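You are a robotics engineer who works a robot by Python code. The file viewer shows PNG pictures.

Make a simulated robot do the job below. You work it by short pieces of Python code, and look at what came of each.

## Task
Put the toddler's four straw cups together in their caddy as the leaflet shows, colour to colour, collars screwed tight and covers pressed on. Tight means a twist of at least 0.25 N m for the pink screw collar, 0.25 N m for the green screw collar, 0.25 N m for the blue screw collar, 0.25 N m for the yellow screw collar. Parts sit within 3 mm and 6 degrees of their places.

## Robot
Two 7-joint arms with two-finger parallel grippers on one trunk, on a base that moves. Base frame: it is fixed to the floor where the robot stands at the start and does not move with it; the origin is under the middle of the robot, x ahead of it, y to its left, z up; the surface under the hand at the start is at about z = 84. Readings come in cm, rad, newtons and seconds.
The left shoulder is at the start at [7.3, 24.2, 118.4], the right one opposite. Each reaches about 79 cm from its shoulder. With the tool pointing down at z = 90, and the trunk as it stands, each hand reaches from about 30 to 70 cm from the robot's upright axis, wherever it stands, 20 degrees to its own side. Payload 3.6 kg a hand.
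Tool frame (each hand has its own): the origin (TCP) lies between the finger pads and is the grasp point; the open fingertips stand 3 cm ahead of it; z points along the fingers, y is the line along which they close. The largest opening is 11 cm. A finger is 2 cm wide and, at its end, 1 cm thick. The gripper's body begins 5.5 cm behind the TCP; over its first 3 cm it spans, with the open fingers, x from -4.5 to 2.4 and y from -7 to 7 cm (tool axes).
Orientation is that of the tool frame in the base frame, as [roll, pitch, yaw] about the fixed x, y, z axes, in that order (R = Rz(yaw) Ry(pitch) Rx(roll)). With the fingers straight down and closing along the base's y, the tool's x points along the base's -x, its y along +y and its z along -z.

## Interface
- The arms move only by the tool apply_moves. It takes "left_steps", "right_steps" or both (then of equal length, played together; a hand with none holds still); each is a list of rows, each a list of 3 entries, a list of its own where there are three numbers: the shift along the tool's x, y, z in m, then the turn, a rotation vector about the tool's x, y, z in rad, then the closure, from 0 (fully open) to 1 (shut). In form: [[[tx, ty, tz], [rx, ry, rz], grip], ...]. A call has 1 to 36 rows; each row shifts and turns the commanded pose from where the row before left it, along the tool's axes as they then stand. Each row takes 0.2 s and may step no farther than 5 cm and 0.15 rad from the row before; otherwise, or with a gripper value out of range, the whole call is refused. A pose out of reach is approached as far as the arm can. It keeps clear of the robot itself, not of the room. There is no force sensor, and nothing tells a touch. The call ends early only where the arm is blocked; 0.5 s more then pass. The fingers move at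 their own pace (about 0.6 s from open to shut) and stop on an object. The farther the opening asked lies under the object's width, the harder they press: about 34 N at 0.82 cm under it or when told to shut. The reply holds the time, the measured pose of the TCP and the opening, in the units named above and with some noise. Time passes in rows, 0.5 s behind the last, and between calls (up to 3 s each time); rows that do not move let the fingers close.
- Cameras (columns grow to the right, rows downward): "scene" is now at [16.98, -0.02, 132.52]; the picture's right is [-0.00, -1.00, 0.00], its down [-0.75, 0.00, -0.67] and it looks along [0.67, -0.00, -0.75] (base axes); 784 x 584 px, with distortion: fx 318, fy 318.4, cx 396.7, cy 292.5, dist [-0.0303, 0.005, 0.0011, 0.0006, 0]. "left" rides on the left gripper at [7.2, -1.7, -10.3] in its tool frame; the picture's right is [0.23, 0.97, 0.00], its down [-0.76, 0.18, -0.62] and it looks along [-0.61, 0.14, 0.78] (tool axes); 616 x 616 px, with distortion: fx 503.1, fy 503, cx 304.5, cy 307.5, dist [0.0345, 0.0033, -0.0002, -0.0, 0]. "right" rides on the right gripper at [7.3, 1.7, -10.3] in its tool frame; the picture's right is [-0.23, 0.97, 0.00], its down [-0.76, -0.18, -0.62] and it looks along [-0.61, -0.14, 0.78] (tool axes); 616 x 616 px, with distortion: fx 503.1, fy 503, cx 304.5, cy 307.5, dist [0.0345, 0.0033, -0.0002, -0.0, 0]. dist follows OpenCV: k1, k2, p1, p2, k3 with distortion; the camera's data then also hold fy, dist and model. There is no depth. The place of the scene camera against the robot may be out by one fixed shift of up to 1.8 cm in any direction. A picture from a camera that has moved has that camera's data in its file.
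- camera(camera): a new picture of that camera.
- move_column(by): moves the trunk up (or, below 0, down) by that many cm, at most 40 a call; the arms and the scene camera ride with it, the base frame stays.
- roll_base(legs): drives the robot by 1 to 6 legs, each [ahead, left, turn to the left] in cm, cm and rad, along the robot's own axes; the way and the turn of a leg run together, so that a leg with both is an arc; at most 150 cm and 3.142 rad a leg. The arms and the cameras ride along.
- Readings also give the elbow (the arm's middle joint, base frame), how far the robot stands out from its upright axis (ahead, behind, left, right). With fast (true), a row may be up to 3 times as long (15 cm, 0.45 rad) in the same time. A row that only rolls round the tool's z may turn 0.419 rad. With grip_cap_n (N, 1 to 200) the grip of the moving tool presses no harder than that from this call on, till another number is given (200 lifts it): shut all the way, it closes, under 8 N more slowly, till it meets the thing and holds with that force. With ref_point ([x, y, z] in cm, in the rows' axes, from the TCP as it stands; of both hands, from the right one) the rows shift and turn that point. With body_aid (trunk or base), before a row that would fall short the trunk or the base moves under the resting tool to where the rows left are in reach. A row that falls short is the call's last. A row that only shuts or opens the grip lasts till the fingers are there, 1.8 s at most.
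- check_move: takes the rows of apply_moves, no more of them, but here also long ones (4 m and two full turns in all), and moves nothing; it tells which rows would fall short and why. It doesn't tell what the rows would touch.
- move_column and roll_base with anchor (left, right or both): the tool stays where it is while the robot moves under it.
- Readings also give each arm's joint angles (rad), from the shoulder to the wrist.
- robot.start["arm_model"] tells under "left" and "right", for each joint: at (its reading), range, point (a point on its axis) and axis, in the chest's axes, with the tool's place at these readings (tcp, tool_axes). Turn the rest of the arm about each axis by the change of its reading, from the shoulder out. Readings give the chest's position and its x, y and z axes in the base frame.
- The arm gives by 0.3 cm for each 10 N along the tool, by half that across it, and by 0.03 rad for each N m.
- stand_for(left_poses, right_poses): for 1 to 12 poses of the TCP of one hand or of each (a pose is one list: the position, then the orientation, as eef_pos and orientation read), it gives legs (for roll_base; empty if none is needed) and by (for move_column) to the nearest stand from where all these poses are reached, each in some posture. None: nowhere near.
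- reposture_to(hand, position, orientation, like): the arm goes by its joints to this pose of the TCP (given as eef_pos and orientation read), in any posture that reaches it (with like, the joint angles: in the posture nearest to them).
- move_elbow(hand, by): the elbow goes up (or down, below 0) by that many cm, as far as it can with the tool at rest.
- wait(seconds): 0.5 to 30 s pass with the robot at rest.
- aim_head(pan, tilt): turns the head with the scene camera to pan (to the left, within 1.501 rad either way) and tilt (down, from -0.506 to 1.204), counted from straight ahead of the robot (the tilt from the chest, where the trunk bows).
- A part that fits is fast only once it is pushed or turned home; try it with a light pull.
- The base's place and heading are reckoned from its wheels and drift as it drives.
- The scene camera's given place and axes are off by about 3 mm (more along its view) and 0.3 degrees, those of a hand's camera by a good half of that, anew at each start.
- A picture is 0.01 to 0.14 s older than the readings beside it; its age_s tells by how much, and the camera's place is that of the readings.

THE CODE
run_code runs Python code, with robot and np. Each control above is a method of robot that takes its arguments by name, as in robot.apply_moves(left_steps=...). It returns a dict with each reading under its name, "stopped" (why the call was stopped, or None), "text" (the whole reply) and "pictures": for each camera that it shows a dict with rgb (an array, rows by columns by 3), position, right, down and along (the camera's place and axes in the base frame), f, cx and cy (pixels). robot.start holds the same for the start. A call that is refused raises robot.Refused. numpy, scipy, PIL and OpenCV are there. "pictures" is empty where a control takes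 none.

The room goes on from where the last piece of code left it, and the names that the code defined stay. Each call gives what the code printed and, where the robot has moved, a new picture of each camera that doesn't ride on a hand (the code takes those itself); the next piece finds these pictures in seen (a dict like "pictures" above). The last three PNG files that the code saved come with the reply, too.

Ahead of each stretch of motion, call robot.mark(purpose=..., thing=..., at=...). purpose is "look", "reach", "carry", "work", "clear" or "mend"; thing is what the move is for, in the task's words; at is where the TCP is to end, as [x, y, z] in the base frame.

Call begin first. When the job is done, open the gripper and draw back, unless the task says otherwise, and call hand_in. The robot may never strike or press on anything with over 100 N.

Request:
begin()

```text
The code runs in /workdir/runs/start0.
time_s: 0.0
left_eef_pos: [38.56, 14.62, 104.01]
left_orientation: [-3.14, 0.002, 3.141]
left_gripper_width: 10.99
left_joint angles: [1.759, 0.724, -1.449, 2.182, -2.155, 2.061, -2.372]
left_elbow: [32.39, 42.62, 119.88]
right_eef_pos: [39.03, -13.1, 109.71]
right_orientation: [-3.141, 0.0, 3.141]
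right_gripper_width: 11.0
right_joint angles: [2.194, 0.656, -1.749, 2.093, -1.751, 1.801, -2.318]
right_elbow: [31.09, -40.87, 130.12]
trunk travel left (down, up): [-30.0, 46.3]
robot x, y, heading: [-0.14, -0.37, -0.005]
stands out: [45.0, 27.8, 49.1, 47.5]
chest position: [5.34, -0.11, 118.66]
chest axes: [[0.989, 0.0, -0.1479], [0.0, 1.0, 0.0], [0.1479, 0.0, 0.989]]
head pan, tilt: [-0.002, 0.841]
at 0 s; pictures: scene
```

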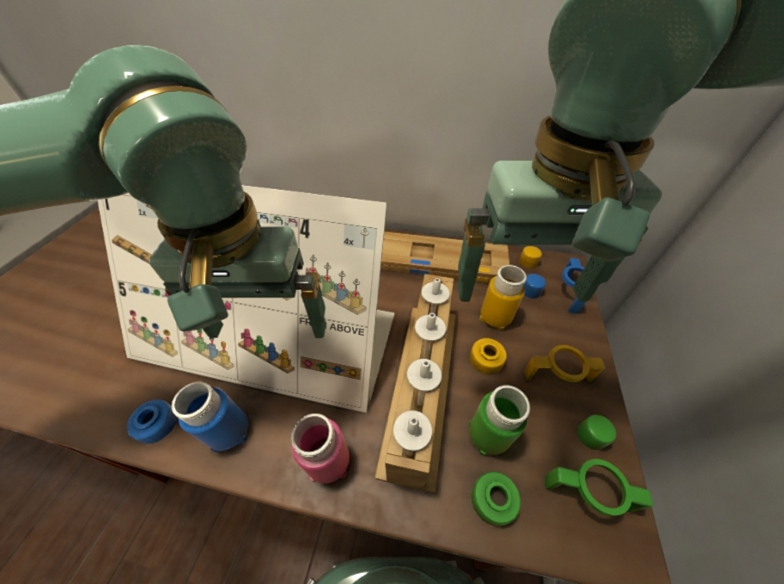

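```python
import numpy as np, cv2
from PIL import Image
print(robot.start.keys())
for k,v in robot.start.items():
    if k not in('pictures','text'): print(k,v)
for c in ['scene','left','right']:
    r=robot.camera(camera=c)
    p=r['pictures'][c]
    print({k:v for k,v in p.items() if k!='rgb'})
    im=Image.fromarray(p['rgb'])
    im=im.resize((im.width*2,im.height*2),Image.LANCZOS)
    im.save(f'{c}0.png')
```

```text
dict_keys(['stopped', 'text', 'time_s', 'left_eef_pos', 'left_orientation', 'left_gripper_width', 'left_joint angles', 'left_elbow', 'right_eef_pos', 'right_orientation', 'right_gripper_width', 'right_joint angles', 'right_elbow', 'trunk travel left (down, up)', 'robot x, y, heading', 'stands out', 'chest position', 'chest axes', 'head pan, tilt', 'pictures', 'arm_model'])
stopped None
time_s 0.0
left_eef_pos [38.56, 14.62, 104.01]
left_orientation [-3.14, 0.002, 3.141]
left_gripper_width 10.99
left_joint angles [1.759, 0.724, -1.449, 2.182, -2.155, 2.061, -2.372]
left_elbow [32.39, 42.62, 119.88]
right_eef_pos [39.03, -13.1, 109.71]
right_orientation [-3.141, 0.0, 3.141]
right_gripper_width 11.0
right_joint angles [2.194, 0.656, -1.749, 2.093, -1.751, 1.801, -2.318]
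right_elbow [31.09, -40.87, 130.12]
trunk travel left (down, up) [-30.0, 46.3]
robot x, y, heading [-0.14, -0.37, -0.005]
stands out [45.0, 27.8, 49.1, 47.5]
chest position [5.34, -0.11, 118.66]
chest axes [[0.989, 0.0, -0.1479], [0.0, 1.0, 0.0], [0.1479, 0.0, 0.989]]
head pan, tilt [-0.002, 0.841]
arm_model {'left': {'at': [1.75894, 0.72431, -1.44932, 2.18079, -2.15618, 2.06193, -2.37278], 'range': [[-1.15192, 2.96706], [-0.40143, 2.56563], [-2.56563, 2.56563], [0.03491, 2.51327], [-2.86234, 2.86234], [-2.86234, 2.86234], [-3.00197, 3.00197]], 'point': [[1.93, 17.37, 0.02], [1.93, 24.17, 0.02], [8.82, 30.37, 1.33], [26.7, 42.68, 5.11], [30.33, 33.9, 6.94], [32.08, 14.54, 9.26], [32.89, 14.54, 3.82]], 'axis': [[0.0, -1.0, 0.0], [-0.1876, 0.0, 0.9822], [-0.7356, -0.6626, -0.1405], [0.2651, -0.0908, -0.9599], [-0.0895, 0.9889, -0.1183], [0.5213, 0.6227, 0.5835], [-0.1479, 0.0003, 0.989]], 'slides': [False, False, False, False, False, False, False], 'tcp': [34.89, 14.53, -9.53], 'tool_axes': [[-0.989, -0.0004, -0.1479], [-0.0003, 1.0, -0.0003], [0.1479, -0.0003, -0.989]]}, 'right': {'at': [2.19388, 0.65642, -1.74882, 2.09265, -1.75004, 1.80135, -2.31762], 'range': [[-1.15192, 2.96706], [-0.40143, 2.56563], [-2.56563, 2.56563], [0.03491, 2.51327], [-2.86234, 2.86234], [-2.86234, 2.86234], [-3.00197, 3.00197]], 'point': [[1.93, -17.37, 0.02], [1.93, -24.17, 0.02], [7.95, -29.88, 4.35], [23.72, -40.94, 15.06], [27.97, -32.32, 16.05], [31.73, -13.12, 15.05], [32.54, -13.12, 9.61]], 'axis': [[0.0, -1.0, 0.0], [0.584, 0.0, -0.8118], [0.6431, -0.6103, 0.4626], [-0.487, 0.1403, 0.8621], [0.1917, 0.9801, -0.0511], [-0.5549, 0.5882, -0.5883], [0.1473, 0.0, -0.9891]], 'slides': [False, False, False, False, False, False, False], 'tcp': [34.53, -13.12, -3.74], 'tool_axes': [[-0.9891, 0.0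, -0.1473], [0.0, 1.0, 0.0], [0.1473, 0.0, -0.9891]]}}
{'position': array([ 1.6980e+01, -2.0000e-02,  1.3252e+02]), 'right': array([-0.0024, -1.    ,  0.    ]), 'down': array([-0.7458,  0.0018, -0.6661]), 'along': array([ 0.6661, -0.0016, -0.7458]), 'f': 318.0, 'cx': 396.7, 'cy': 292.5, 'fy': 318.4, 'dist': array([-0.0303,  0.005 ,  0.0011,  0.0006,  0.    ]), 'model': 'radial', 'age_s': 0.102}
{'position': array([ 31.3 ,  12.76, 114.52]), 'right': array([-2.275e-01,  9.738e-01, -2.000e-04]), 'down': array([0.762 , 0.1782, 0.6225]), 'along': array([ 0.6063,  0.1415, -0.7826]), 'f': 503.1, 'cx': 304.5, 'cy': 307.5, 'fy': 503.0, 'dist': array([ 0.0345,  0.0033, -0.0002, -0.    ,  0.    ]), 'model': 'radial', 'age_s': 0.099}
{'position': array([ 31.73, -11.4 , 120.07]), 'right': array([ 0.228 ,  0.9737, -0.0011]), 'down': array([ 0.7618, -0.1777,  0.6229]), 'along': array([ 0.6063, -0.1429, -0.7823]), 'f': 503.1, 'cx': 304.5, 'cy': 307.5, 'fy': 503.0, 'dist': array([ 0.0345,  0.0033, -0.0002, -0.    ,  0.    ]), 'model': 'radial', 'age_s': 0.084}
at 0 s; pictures: scene0.png, left0.png, right0.png
```

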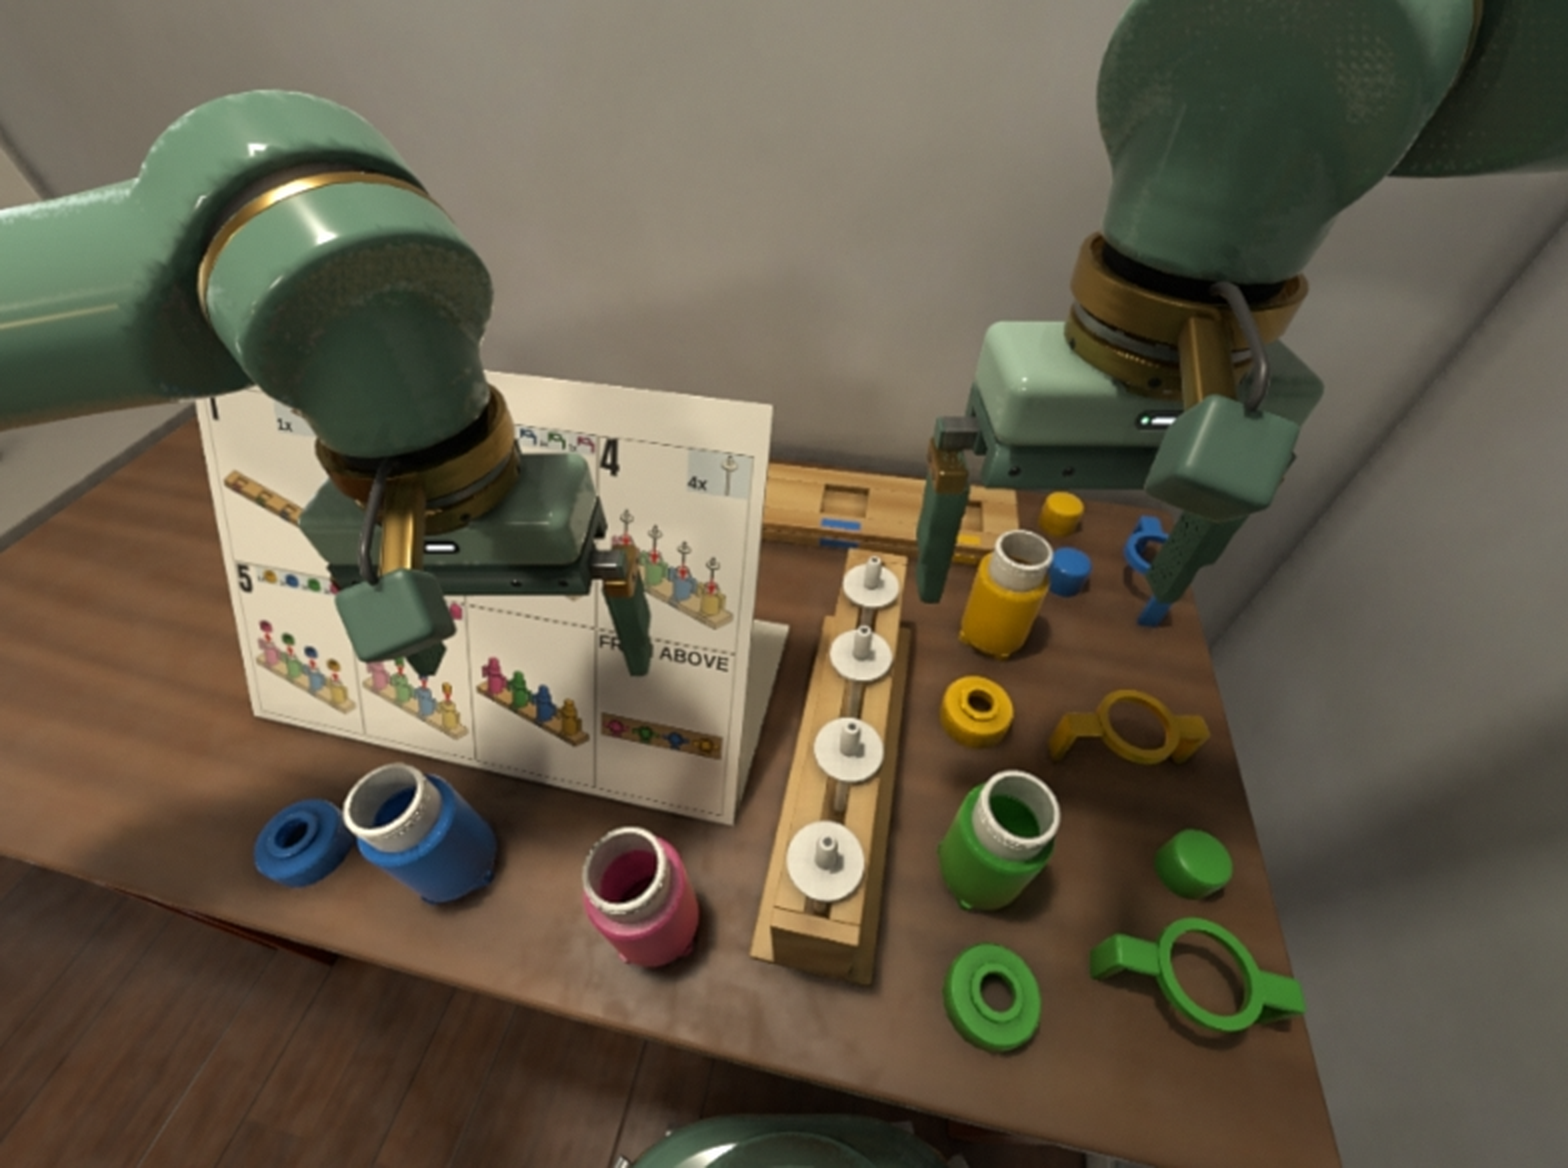

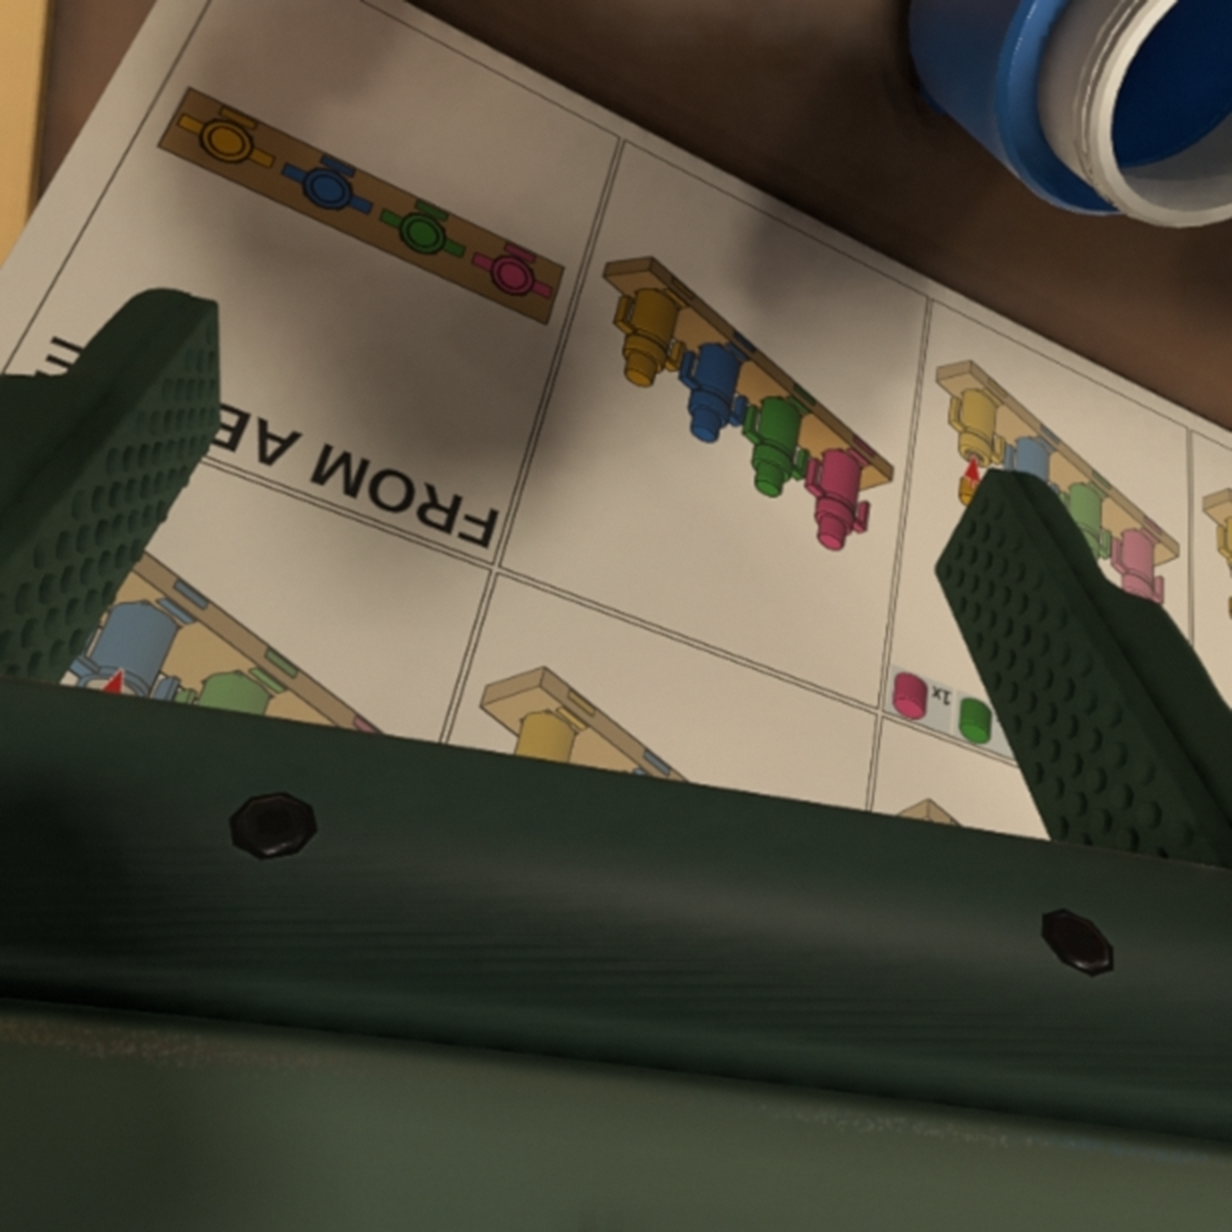

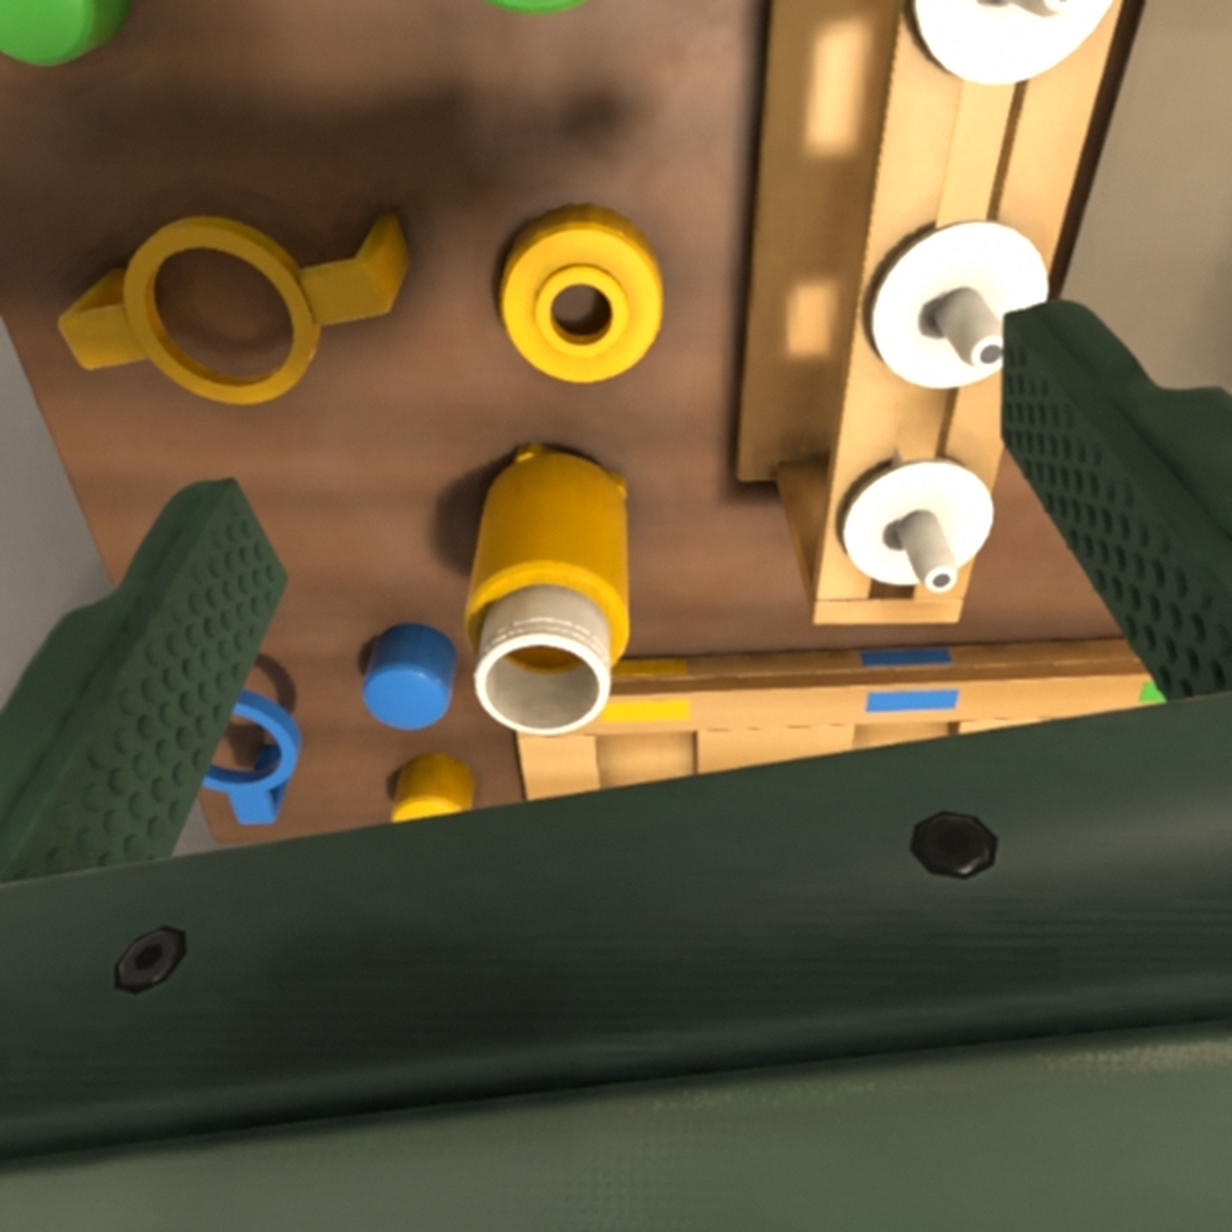

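```python
import numpy as np, cv2, pickle
from PIL import Image, ImageDraw
from scipy.spatial.transform import Rotation as Rot
np.set_printoptions(precision=3,suppress=True,linewidth=160)
def Kof(p): return np.array([[p['f'],0,p['cx']],[0,p.get('fy',p['f']),p['cy']],[0,0,1.]])
def Rof(p):
    R=np.array([p['right'],p['down'],p['along']],float).T
    U,_,Vt=np.linalg.svd(R); return U@Vt
def ray(p,uv):
    uv=np.array(uv,float).reshape(-1,1,2)
    n=cv2.undistortPointsIter(uv,Kof(p),np.array(p['dist'],float),None,None,(cv2.TERM_CRITERIA_COUNT|cv2.TERM_CRITERIA_EPS,50,1e-9)).reshape(-1,2)
    d=np.c_[n,np.ones(len(n))]@Rof(p).T
    return d/np.linalg.norm(d,axis=1)[:,None]
def onz(p,uv,z):
    d=ray(p,uv); o=np.array(p['position'],float)
    t=(z-o[2])/d[:,2]
    r=o+d*t[:,None]
    return r[0] if len(r)==1 else r
def proj(p,X):
    X=np.array(X,float).reshape(-1,3)
    c=(X-np.array(p['position']))@Rof(p)
    uv,_=cv2.projectPoints(c,np.zeros(3),np.zeros(3),Kof(p),np.array(p['dist'],float))
    return uv.reshape(-1,2)
def tri(obs):
    A=np.zeros((3,3));b=np.zeros(3)
    for p,uv in obs:
        d=ray(p,uv)[0];o=np.array(p['position']);M=np.eye(3)-np.outer(d,d);A+=M;b+=M@o
    X=np.linalg.solve(A,b)
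    return X,[np.round(proj(p,X)[0]-np.array(uv),1).tolist() for p,uv in obs]
def cam(c):
    r=robot.camera(camera=c); global last; last=r
    return r['pictures'][c]
def crop(p,box,s,name,grid=0,gain=1.0):
    rgb=p['rgb'] if isinstance(p,dict) else p
    rgb=np.clip(rgb.astype(float)*gain,0,255).astype(np.uint8)
    im=Image.fromarray(rgb).crop(box); im=im.resize((int(im.width*s),int(im.height*s)),Image.BICUBIC)
    if grid:
        d=ImageDraw.Draw(im)
        for u in range((box[0]//grid+1)*grid,box[2],grid):
            x=(u+.5-box[0])*s; d.line([(x,0),(x,8)],fill=(255,0,0)); d.text((x+2,8),str(u),fill=(255,255,0))
        for v in range((box[1]//grid+1)*grid,box[3],grid):
            y=(v+.5-box[1])*s; d.line([(0,y),(8,y)],fill=(255,0,0)); d.text((10,y-5),str(v),fill=(255,255,0))
    if name: im.save(name)
    return im
S0=cam('scene');L0=cam('left');R0=cam('right')
for n,uv in dict(leafBR=(367,412),leafBL=(127,358),caddyR=(505,280),rackNL=(376,478),rackNR=(436,492),tableFR=(668,584),tableBR=(580,253),tableFront=(0,428),tf2=(560,567),bluecup=(222,430),pink=(327,465),green=(493,435),yellow=(499,313)).items():
    print(n,onz(S0,uv,84))
print(tri([(S0,(511,275)),(R0,(271,341))]))
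print(tri([(S0,(489,350)),(R0,(291,155))]))
print(tri([(S0,(437,281)),(R0,(470,289))]))
print(tri([(S0,(432,314.5)),(R0,(495,176))]))
```

```text
leafBR [35.747  4.503 84.   ]
leafBL [45.045 47.445 84.   ]
caddyR [ 63.832 -23.167  84.   ]
rackNL [26.718  2.768 84.   ]
rackNR [25.046 -5.219 84.   ]
tableFR [ 15.531 -31.116  84.   ]
tableBR [ 72.559 -42.79   84.   ]
tableFront [32.859 60.638 84.   ]
tf2 [ 17.237 -19.14   84.   ]
bluecup [32.949 26.014 84.   ]
pink [28.313  9.632 84.   ]
green [ 32.263 -14.198  84.   ]
yellow [ 54.952 -19.95   84.   ]
(array([ 51.776, -18.077,  97.283]), [[0.8, 1.4], [2.5, 3.3]])
(array([ 44.002, -15.077,  88.187]), [[0.8, 0.7], [2.0, 1.3]])
(array([50.112, -6.245, 97.716]), [[0.4, 1.3], [1.7, 3.3]])
(array([43.477, -4.996, 98.048]), [[0.7, 1.4], [2.8, 3.8]])
at 0 s; pictures: none, as the robot has not moved
```

```python
def rd():
    global last
    last=robot.camera(camera='scene'); return last
def pose(r,h):
    return np.array(r[h+'_eef_pos'],float), Rot.from_euler('xyz',r[h+'_orientation']).as_matrix()
def mpose(h,n=4):
    ps=[];rs=[]
    for i in range(n):
        r=rd(); p,R=pose(r,h); ps.append(p); rs.append(R)
    return np.mean(ps,0), Rot.from_matrix(np.array(rs)).mean().as_matrix()
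def Rz(a): return Rot.from_euler('z',a,degrees=True).as_matrix()
def Ry(a): return Rot.from_euler('y',a,degrees=True).as_matrix()
def Rx(a): return Rot.from_euler('x',a,degrees=True).as_matrix()
DOWN=np.diag([-1.,1,-1])
def down(yaw=0,tilt=0):
    # tilt>0: fingers lean forward (away from the camera side)
    return Rz(yaw)@Ry(-tilt)@DOWN
def g_of(w): return float(np.clip(1-w/11.0,0,1))
GR={'left':0.,'right':0.}
def seg_rows(p0,R0,p1,R1,g0,g1,v=4.0,w=0.13,n=None,wz=0.35):
    rv=Rot.from_matrix(R0.T@R1).as_rotvec()
    d=np.linalg.norm(p1-p0)
    if n is None: n=max(1,int(np.ceil(max(d/v,np.linalg.norm(rv)/w)-1e-9)))
    out=[]
    for i in range(1,n+1):
        s=i/n
        out.append((p0+(p1-p0)*s,R0@Rot.from_rotvec(rv*s).as_matrix(),g0+(g1-g0)*s))
    return out
def to_rows(p0,R0,poses):
    rows=[];p,R=p0,R0
    for q,Q,g in poses:
        rows.append([(R.T@(q-p)/100).tolist(),Rot.from_matrix(R.T@Q).as_rotvec().tolist(),float(np.clip(g,0,1))]); p,R=q,Q
    return rows
def plan(h,wps,start=None):
    p,R=start if start is not None else mpose(h,2)
    p0,R0=p,R; g=GR[h]; poses=[]
    for wp in wps:
        q=np.array(wp.get('p',p),float); Q=wp.get('R',R); g1=wp.get('g',g)
        poses+=seg_rows(p,R,q,Q,g,g1,v=wp.get('v',4.0),w=wp.get('w',0.13),n=wp.get('n'))
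        p,R,g=q,Q,g1
    return p0,R0,poses
def show(r,hs=('left','right')):
    print('t',r['time_s'],'stopped',r['stopped'])
    for h in hs: print(' ',h,r[h+'_eef_pos'],r[h+'_orientation'],'w',r[h+'_gripper_width'],'q',r[h+'_joint angles'],'elb',r[h+'_elbow'])
def chk(h,wps,start=None):
    p0,R0,poses=plan(h,wps,start)
    r=robot.check_move(**{h+'_steps':to_rows(p0,R0,poses)})
    print(r['text']); return r
def go(h,wps,start=None,**kw):
    global last
    p0,R0,poses=plan(h,wps,start)
    rows=to_rows(p0,R0,poses)
    for i in range(0,len(rows),36):
        r=robot.apply_moves(**{h+'_steps':rows[i:i+36]},**kw); last=r
        GR[h]=rows[i:i+36][-1][2]
        if r['stopped']: print(r['text']); break
    show(r,(h,)); return r
for i in range(4):
    r=rd(); print(r['left_eef_pos'],r['left_orientation'],r['robot x, y, heading'],r['chest position'],r['pictures']['scene']['position'])
chk('left',[dict(p=[33,30,124],R=down(-8))]);
```

```text
Traceback (most recent call last):
  File "code3", line 60, in <module>
    r=rd(); print(r['left_eef_pos'],r['left_orientation'],r['robot x, y, heading'],r['chest position'],r['pictures']['scene']['position'])
                  ~^^^^^^^^^^^^^^^^
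KeyError: 'left_eef_pos'
at 0 s; pictures: none, as the robot has not moved
```

```python
print(last.keys(), last['text'])
print([a for a in dir(robot) if not a.startswith('_')])
last=robot.start
p0,R0_=pose(last,'left')
poses=seg_rows(p0,R0_,np.array([33,30,124.]),down(-8),0,0)
r=robot.check_move(left_steps=to_rows(p0,R0_,poses)); print(r)
```

```text
dict_keys(['stopped', 'text', 'taken', 'pictures']) taken
['Refused', 'start']
{'stopped': None, 'text': 'left hand would fall short: row 6, 7 (row 6: joint 7 at its end (1 is at the shoulder); short by 0.5 cm and 0.0 rad; another posture of the arm reaches the last pose; with body_aid the robot looks for a place from which the rows are in reach)', 'left hand would fall short': 'row 6, 7 (row 6: joint 7 at its end (1 is at the shoulder); short by 0.5 cm and 0.0 rad; another posture of the arm reaches the last pose; with body_aid the robot looks for a place from which the rows are in reach)', 'pictures': {}}
at 0 s; pictures: scene
```

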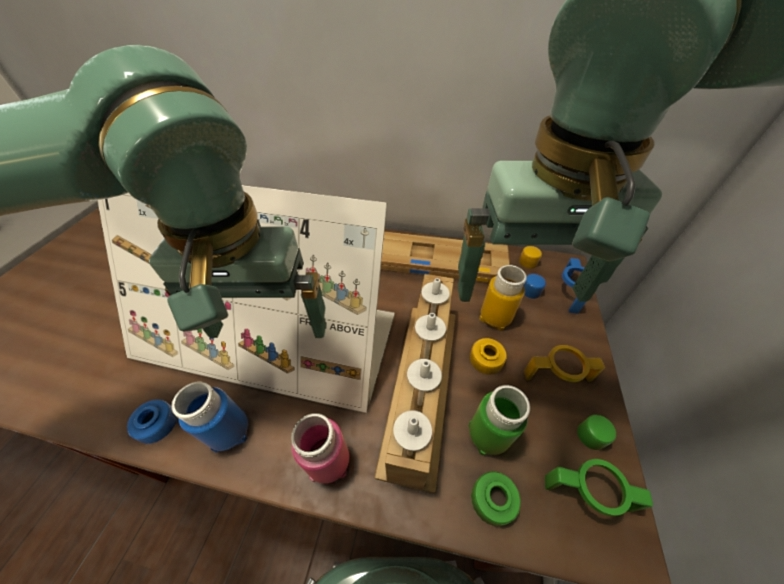

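```python
ST=robot.start
robot.mark(purpose='look',thing='leaflet and caddy',at=[38.6,14.6,126])
ST=robot.move_column(by=22)
print(ST['text'])
S1=cam('scene');L1=cam('left');R1=cam('right')
crop(S1,(0,0,784,584),2,'a.png',50)
Image.fromarray(L1['rgb']).rotate(180).resize((1540,1540),Image.LANCZOS).save('b.png')
crop(R1,(0,0,616,616),2,'c.png',50)
```

```text
time_s: 3.3
left_eef_pos: [38.55, 14.44, 125.96]
left_orientation: [-3.14, 0.0, 3.141]
left_gripper_width: 10.99
left_joint angles: [1.855, 0.679, -1.735, 2.007, -1.944, 1.798, -2.4]
left_elbow: [28.06, 41.38, 146.54]
right_eef_pos: [39.13, -13.16, 131.85]
right_orientation: [-3.141, -0.002, 3.141]
right_gripper_width: 11.0
right_joint angles: [2.047, 0.607, -1.787, 1.918, -1.77, 1.808, -2.452]
right_elbow: [27.49, -39.88, 151.96]
trunk travel left (down, up): [-52.0, 24.3]
robot x, y, heading: [-0.14, -0.37, -0.005]
stands out: [45.0, 27.8, 48.0, 46.2]
chest position: [0.91, -0.11, 140.48]
chest axes: [[0.9997, 0.0, -0.023], [0.0, 1.0, 0.0], [0.023, 0.0, 0.9997]]
head pan, tilt: [-0.002, 0.841]
at 3 s; pictures: scene, a.png, b.png, c.png
```

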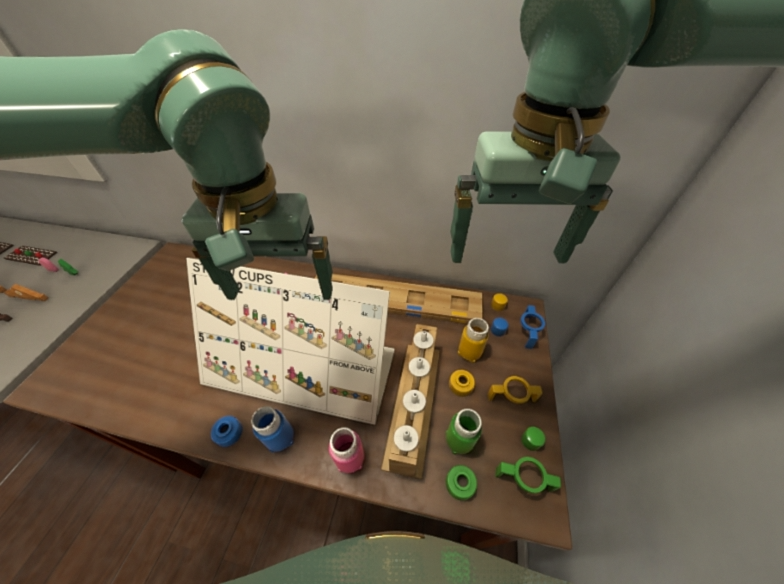

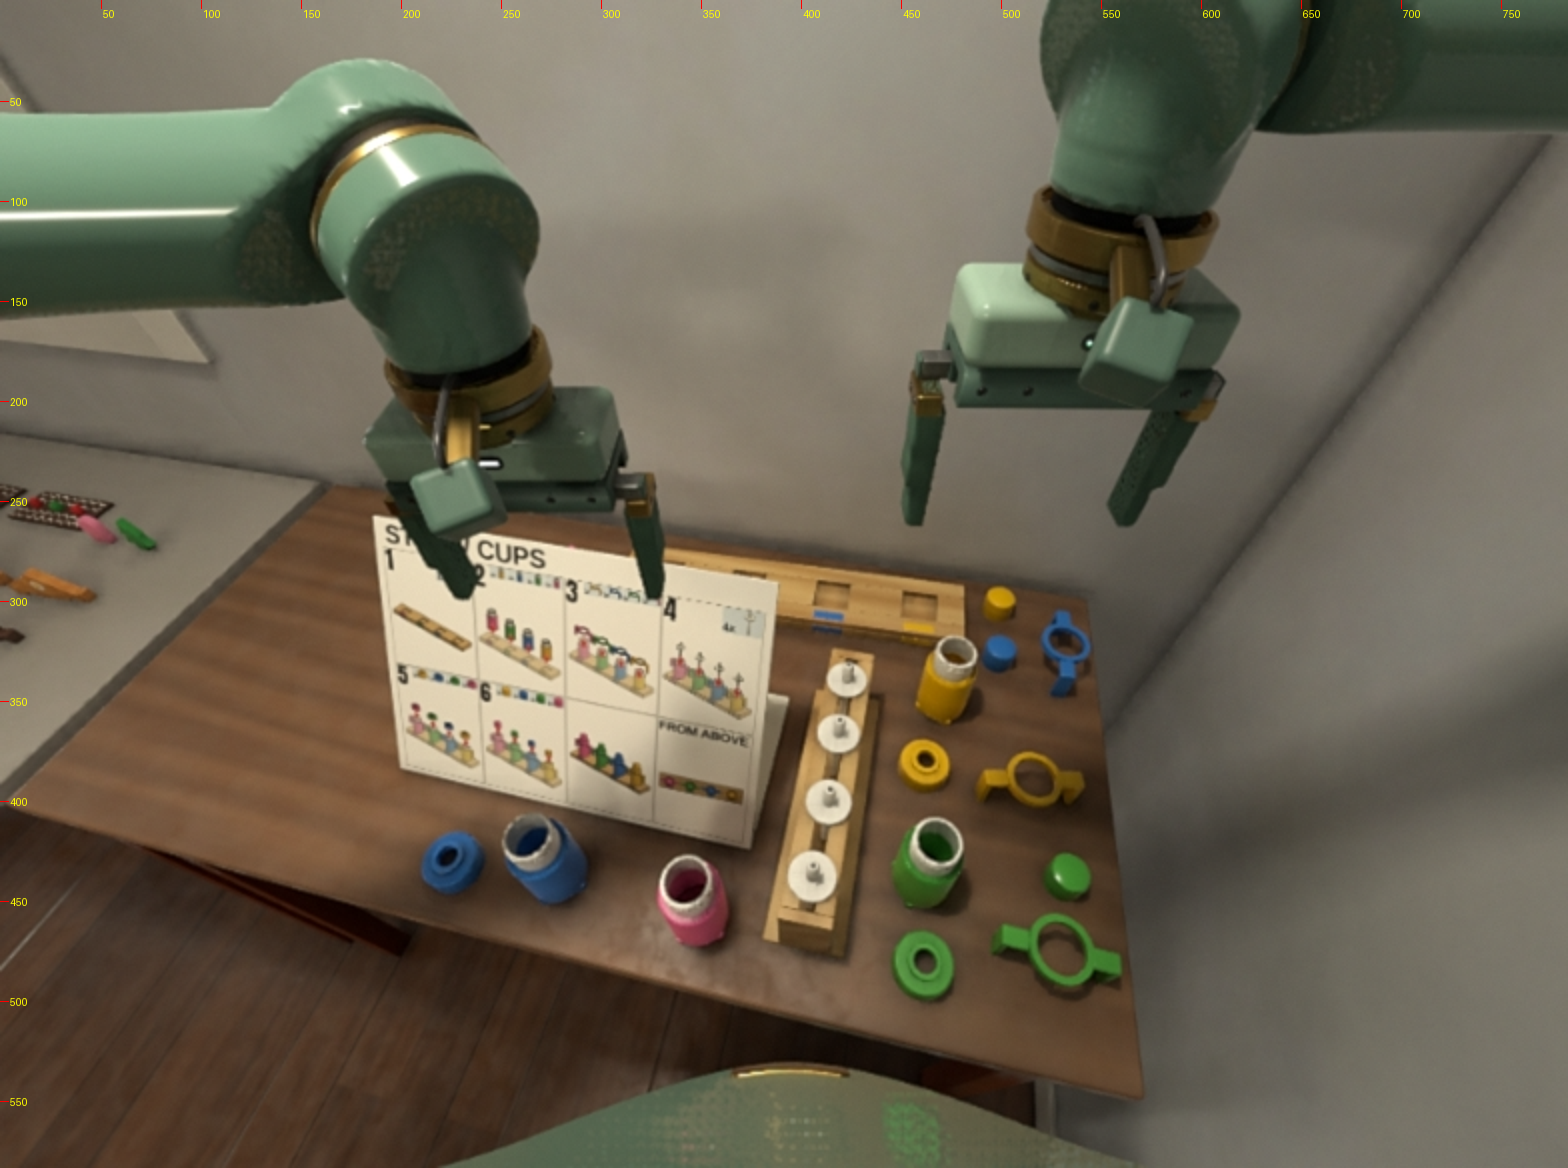

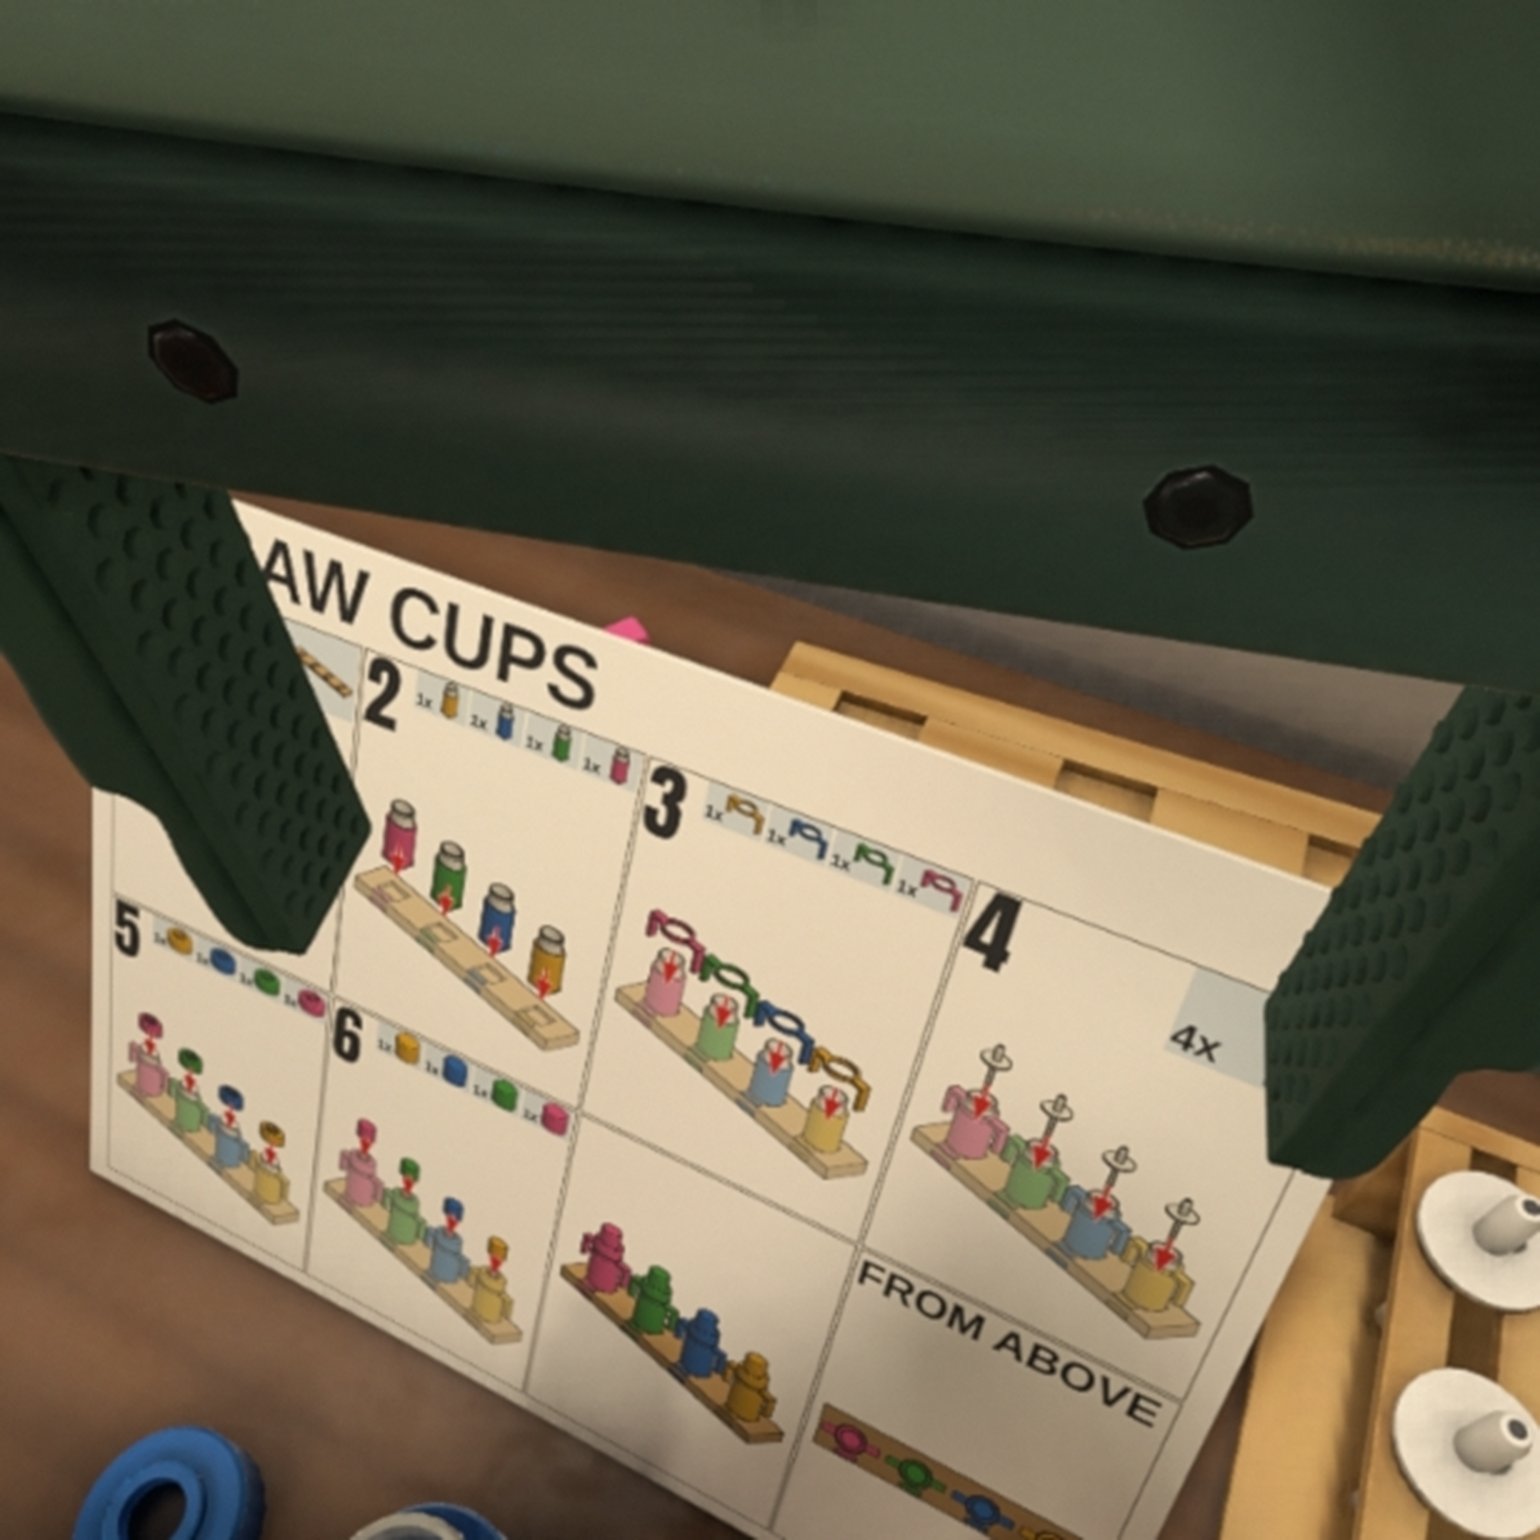

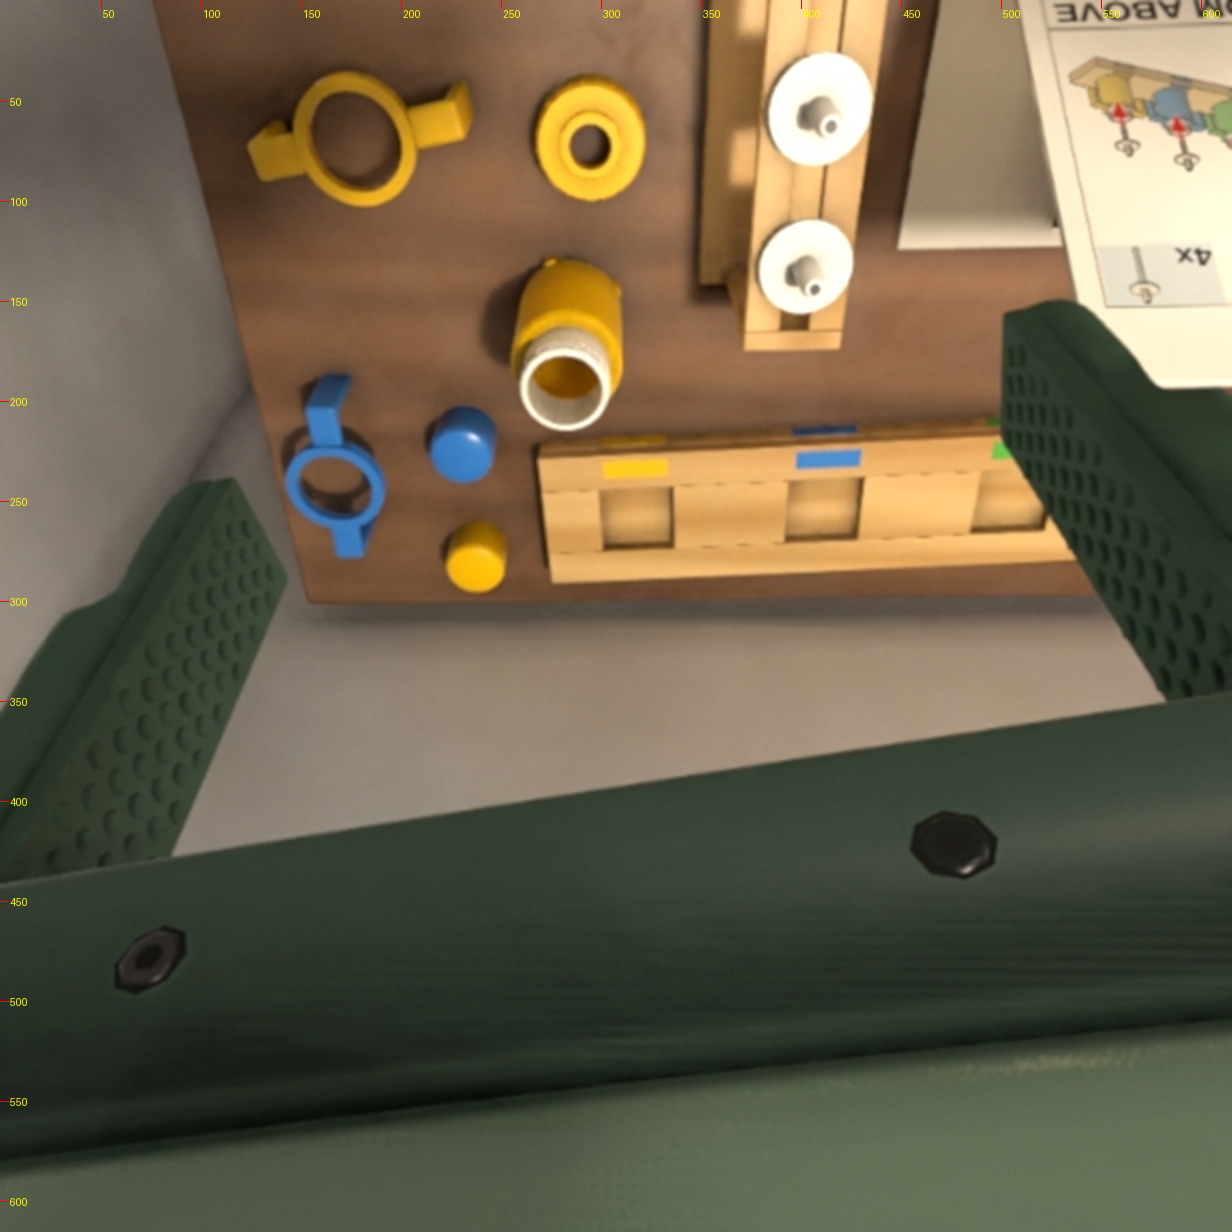

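```python
def camavg(c,n=4):
    ps=[cam(c) for i in range(n)]
    p=dict(ps[0]); p['rgb']=np.mean([q['rgb'].astype(float) for q in ps],0).round().astype(np.uint8)
    for k in ['position','right','down','along']: p[k]=np.mean([q[k] for q in ps],0)
    p['spread']=np.std([q['position'] for q in ps],0)
    return p
S1=camavg('scene',6);L1=camavg('left',6);R1=camavg('right',6)
for p in (S1,L1,R1): print(p['position'],p['spread'],p['along'])
crop(R1,(230,110,560,310),4.5,'a.png',20)
crop(R0,(220,200,340,380),7,'b.png',10)
crop(S1,(200,380,400,490),7.5,'c.png',10)
```

```text
[ 11.21  -0.01 154.62] [0. 0. 0.] [ 0.666 -0.002 -0.746]
[ 31.29  12.83 136.45] [0. 0. 0.] [ 0.605  0.142 -0.783]
[ 31.9  -11.45 141.94] [0. 0. 0.] [ 0.606 -0.14  -0.783]
at 3 s; pictures: a.png, b.png, c.png
```

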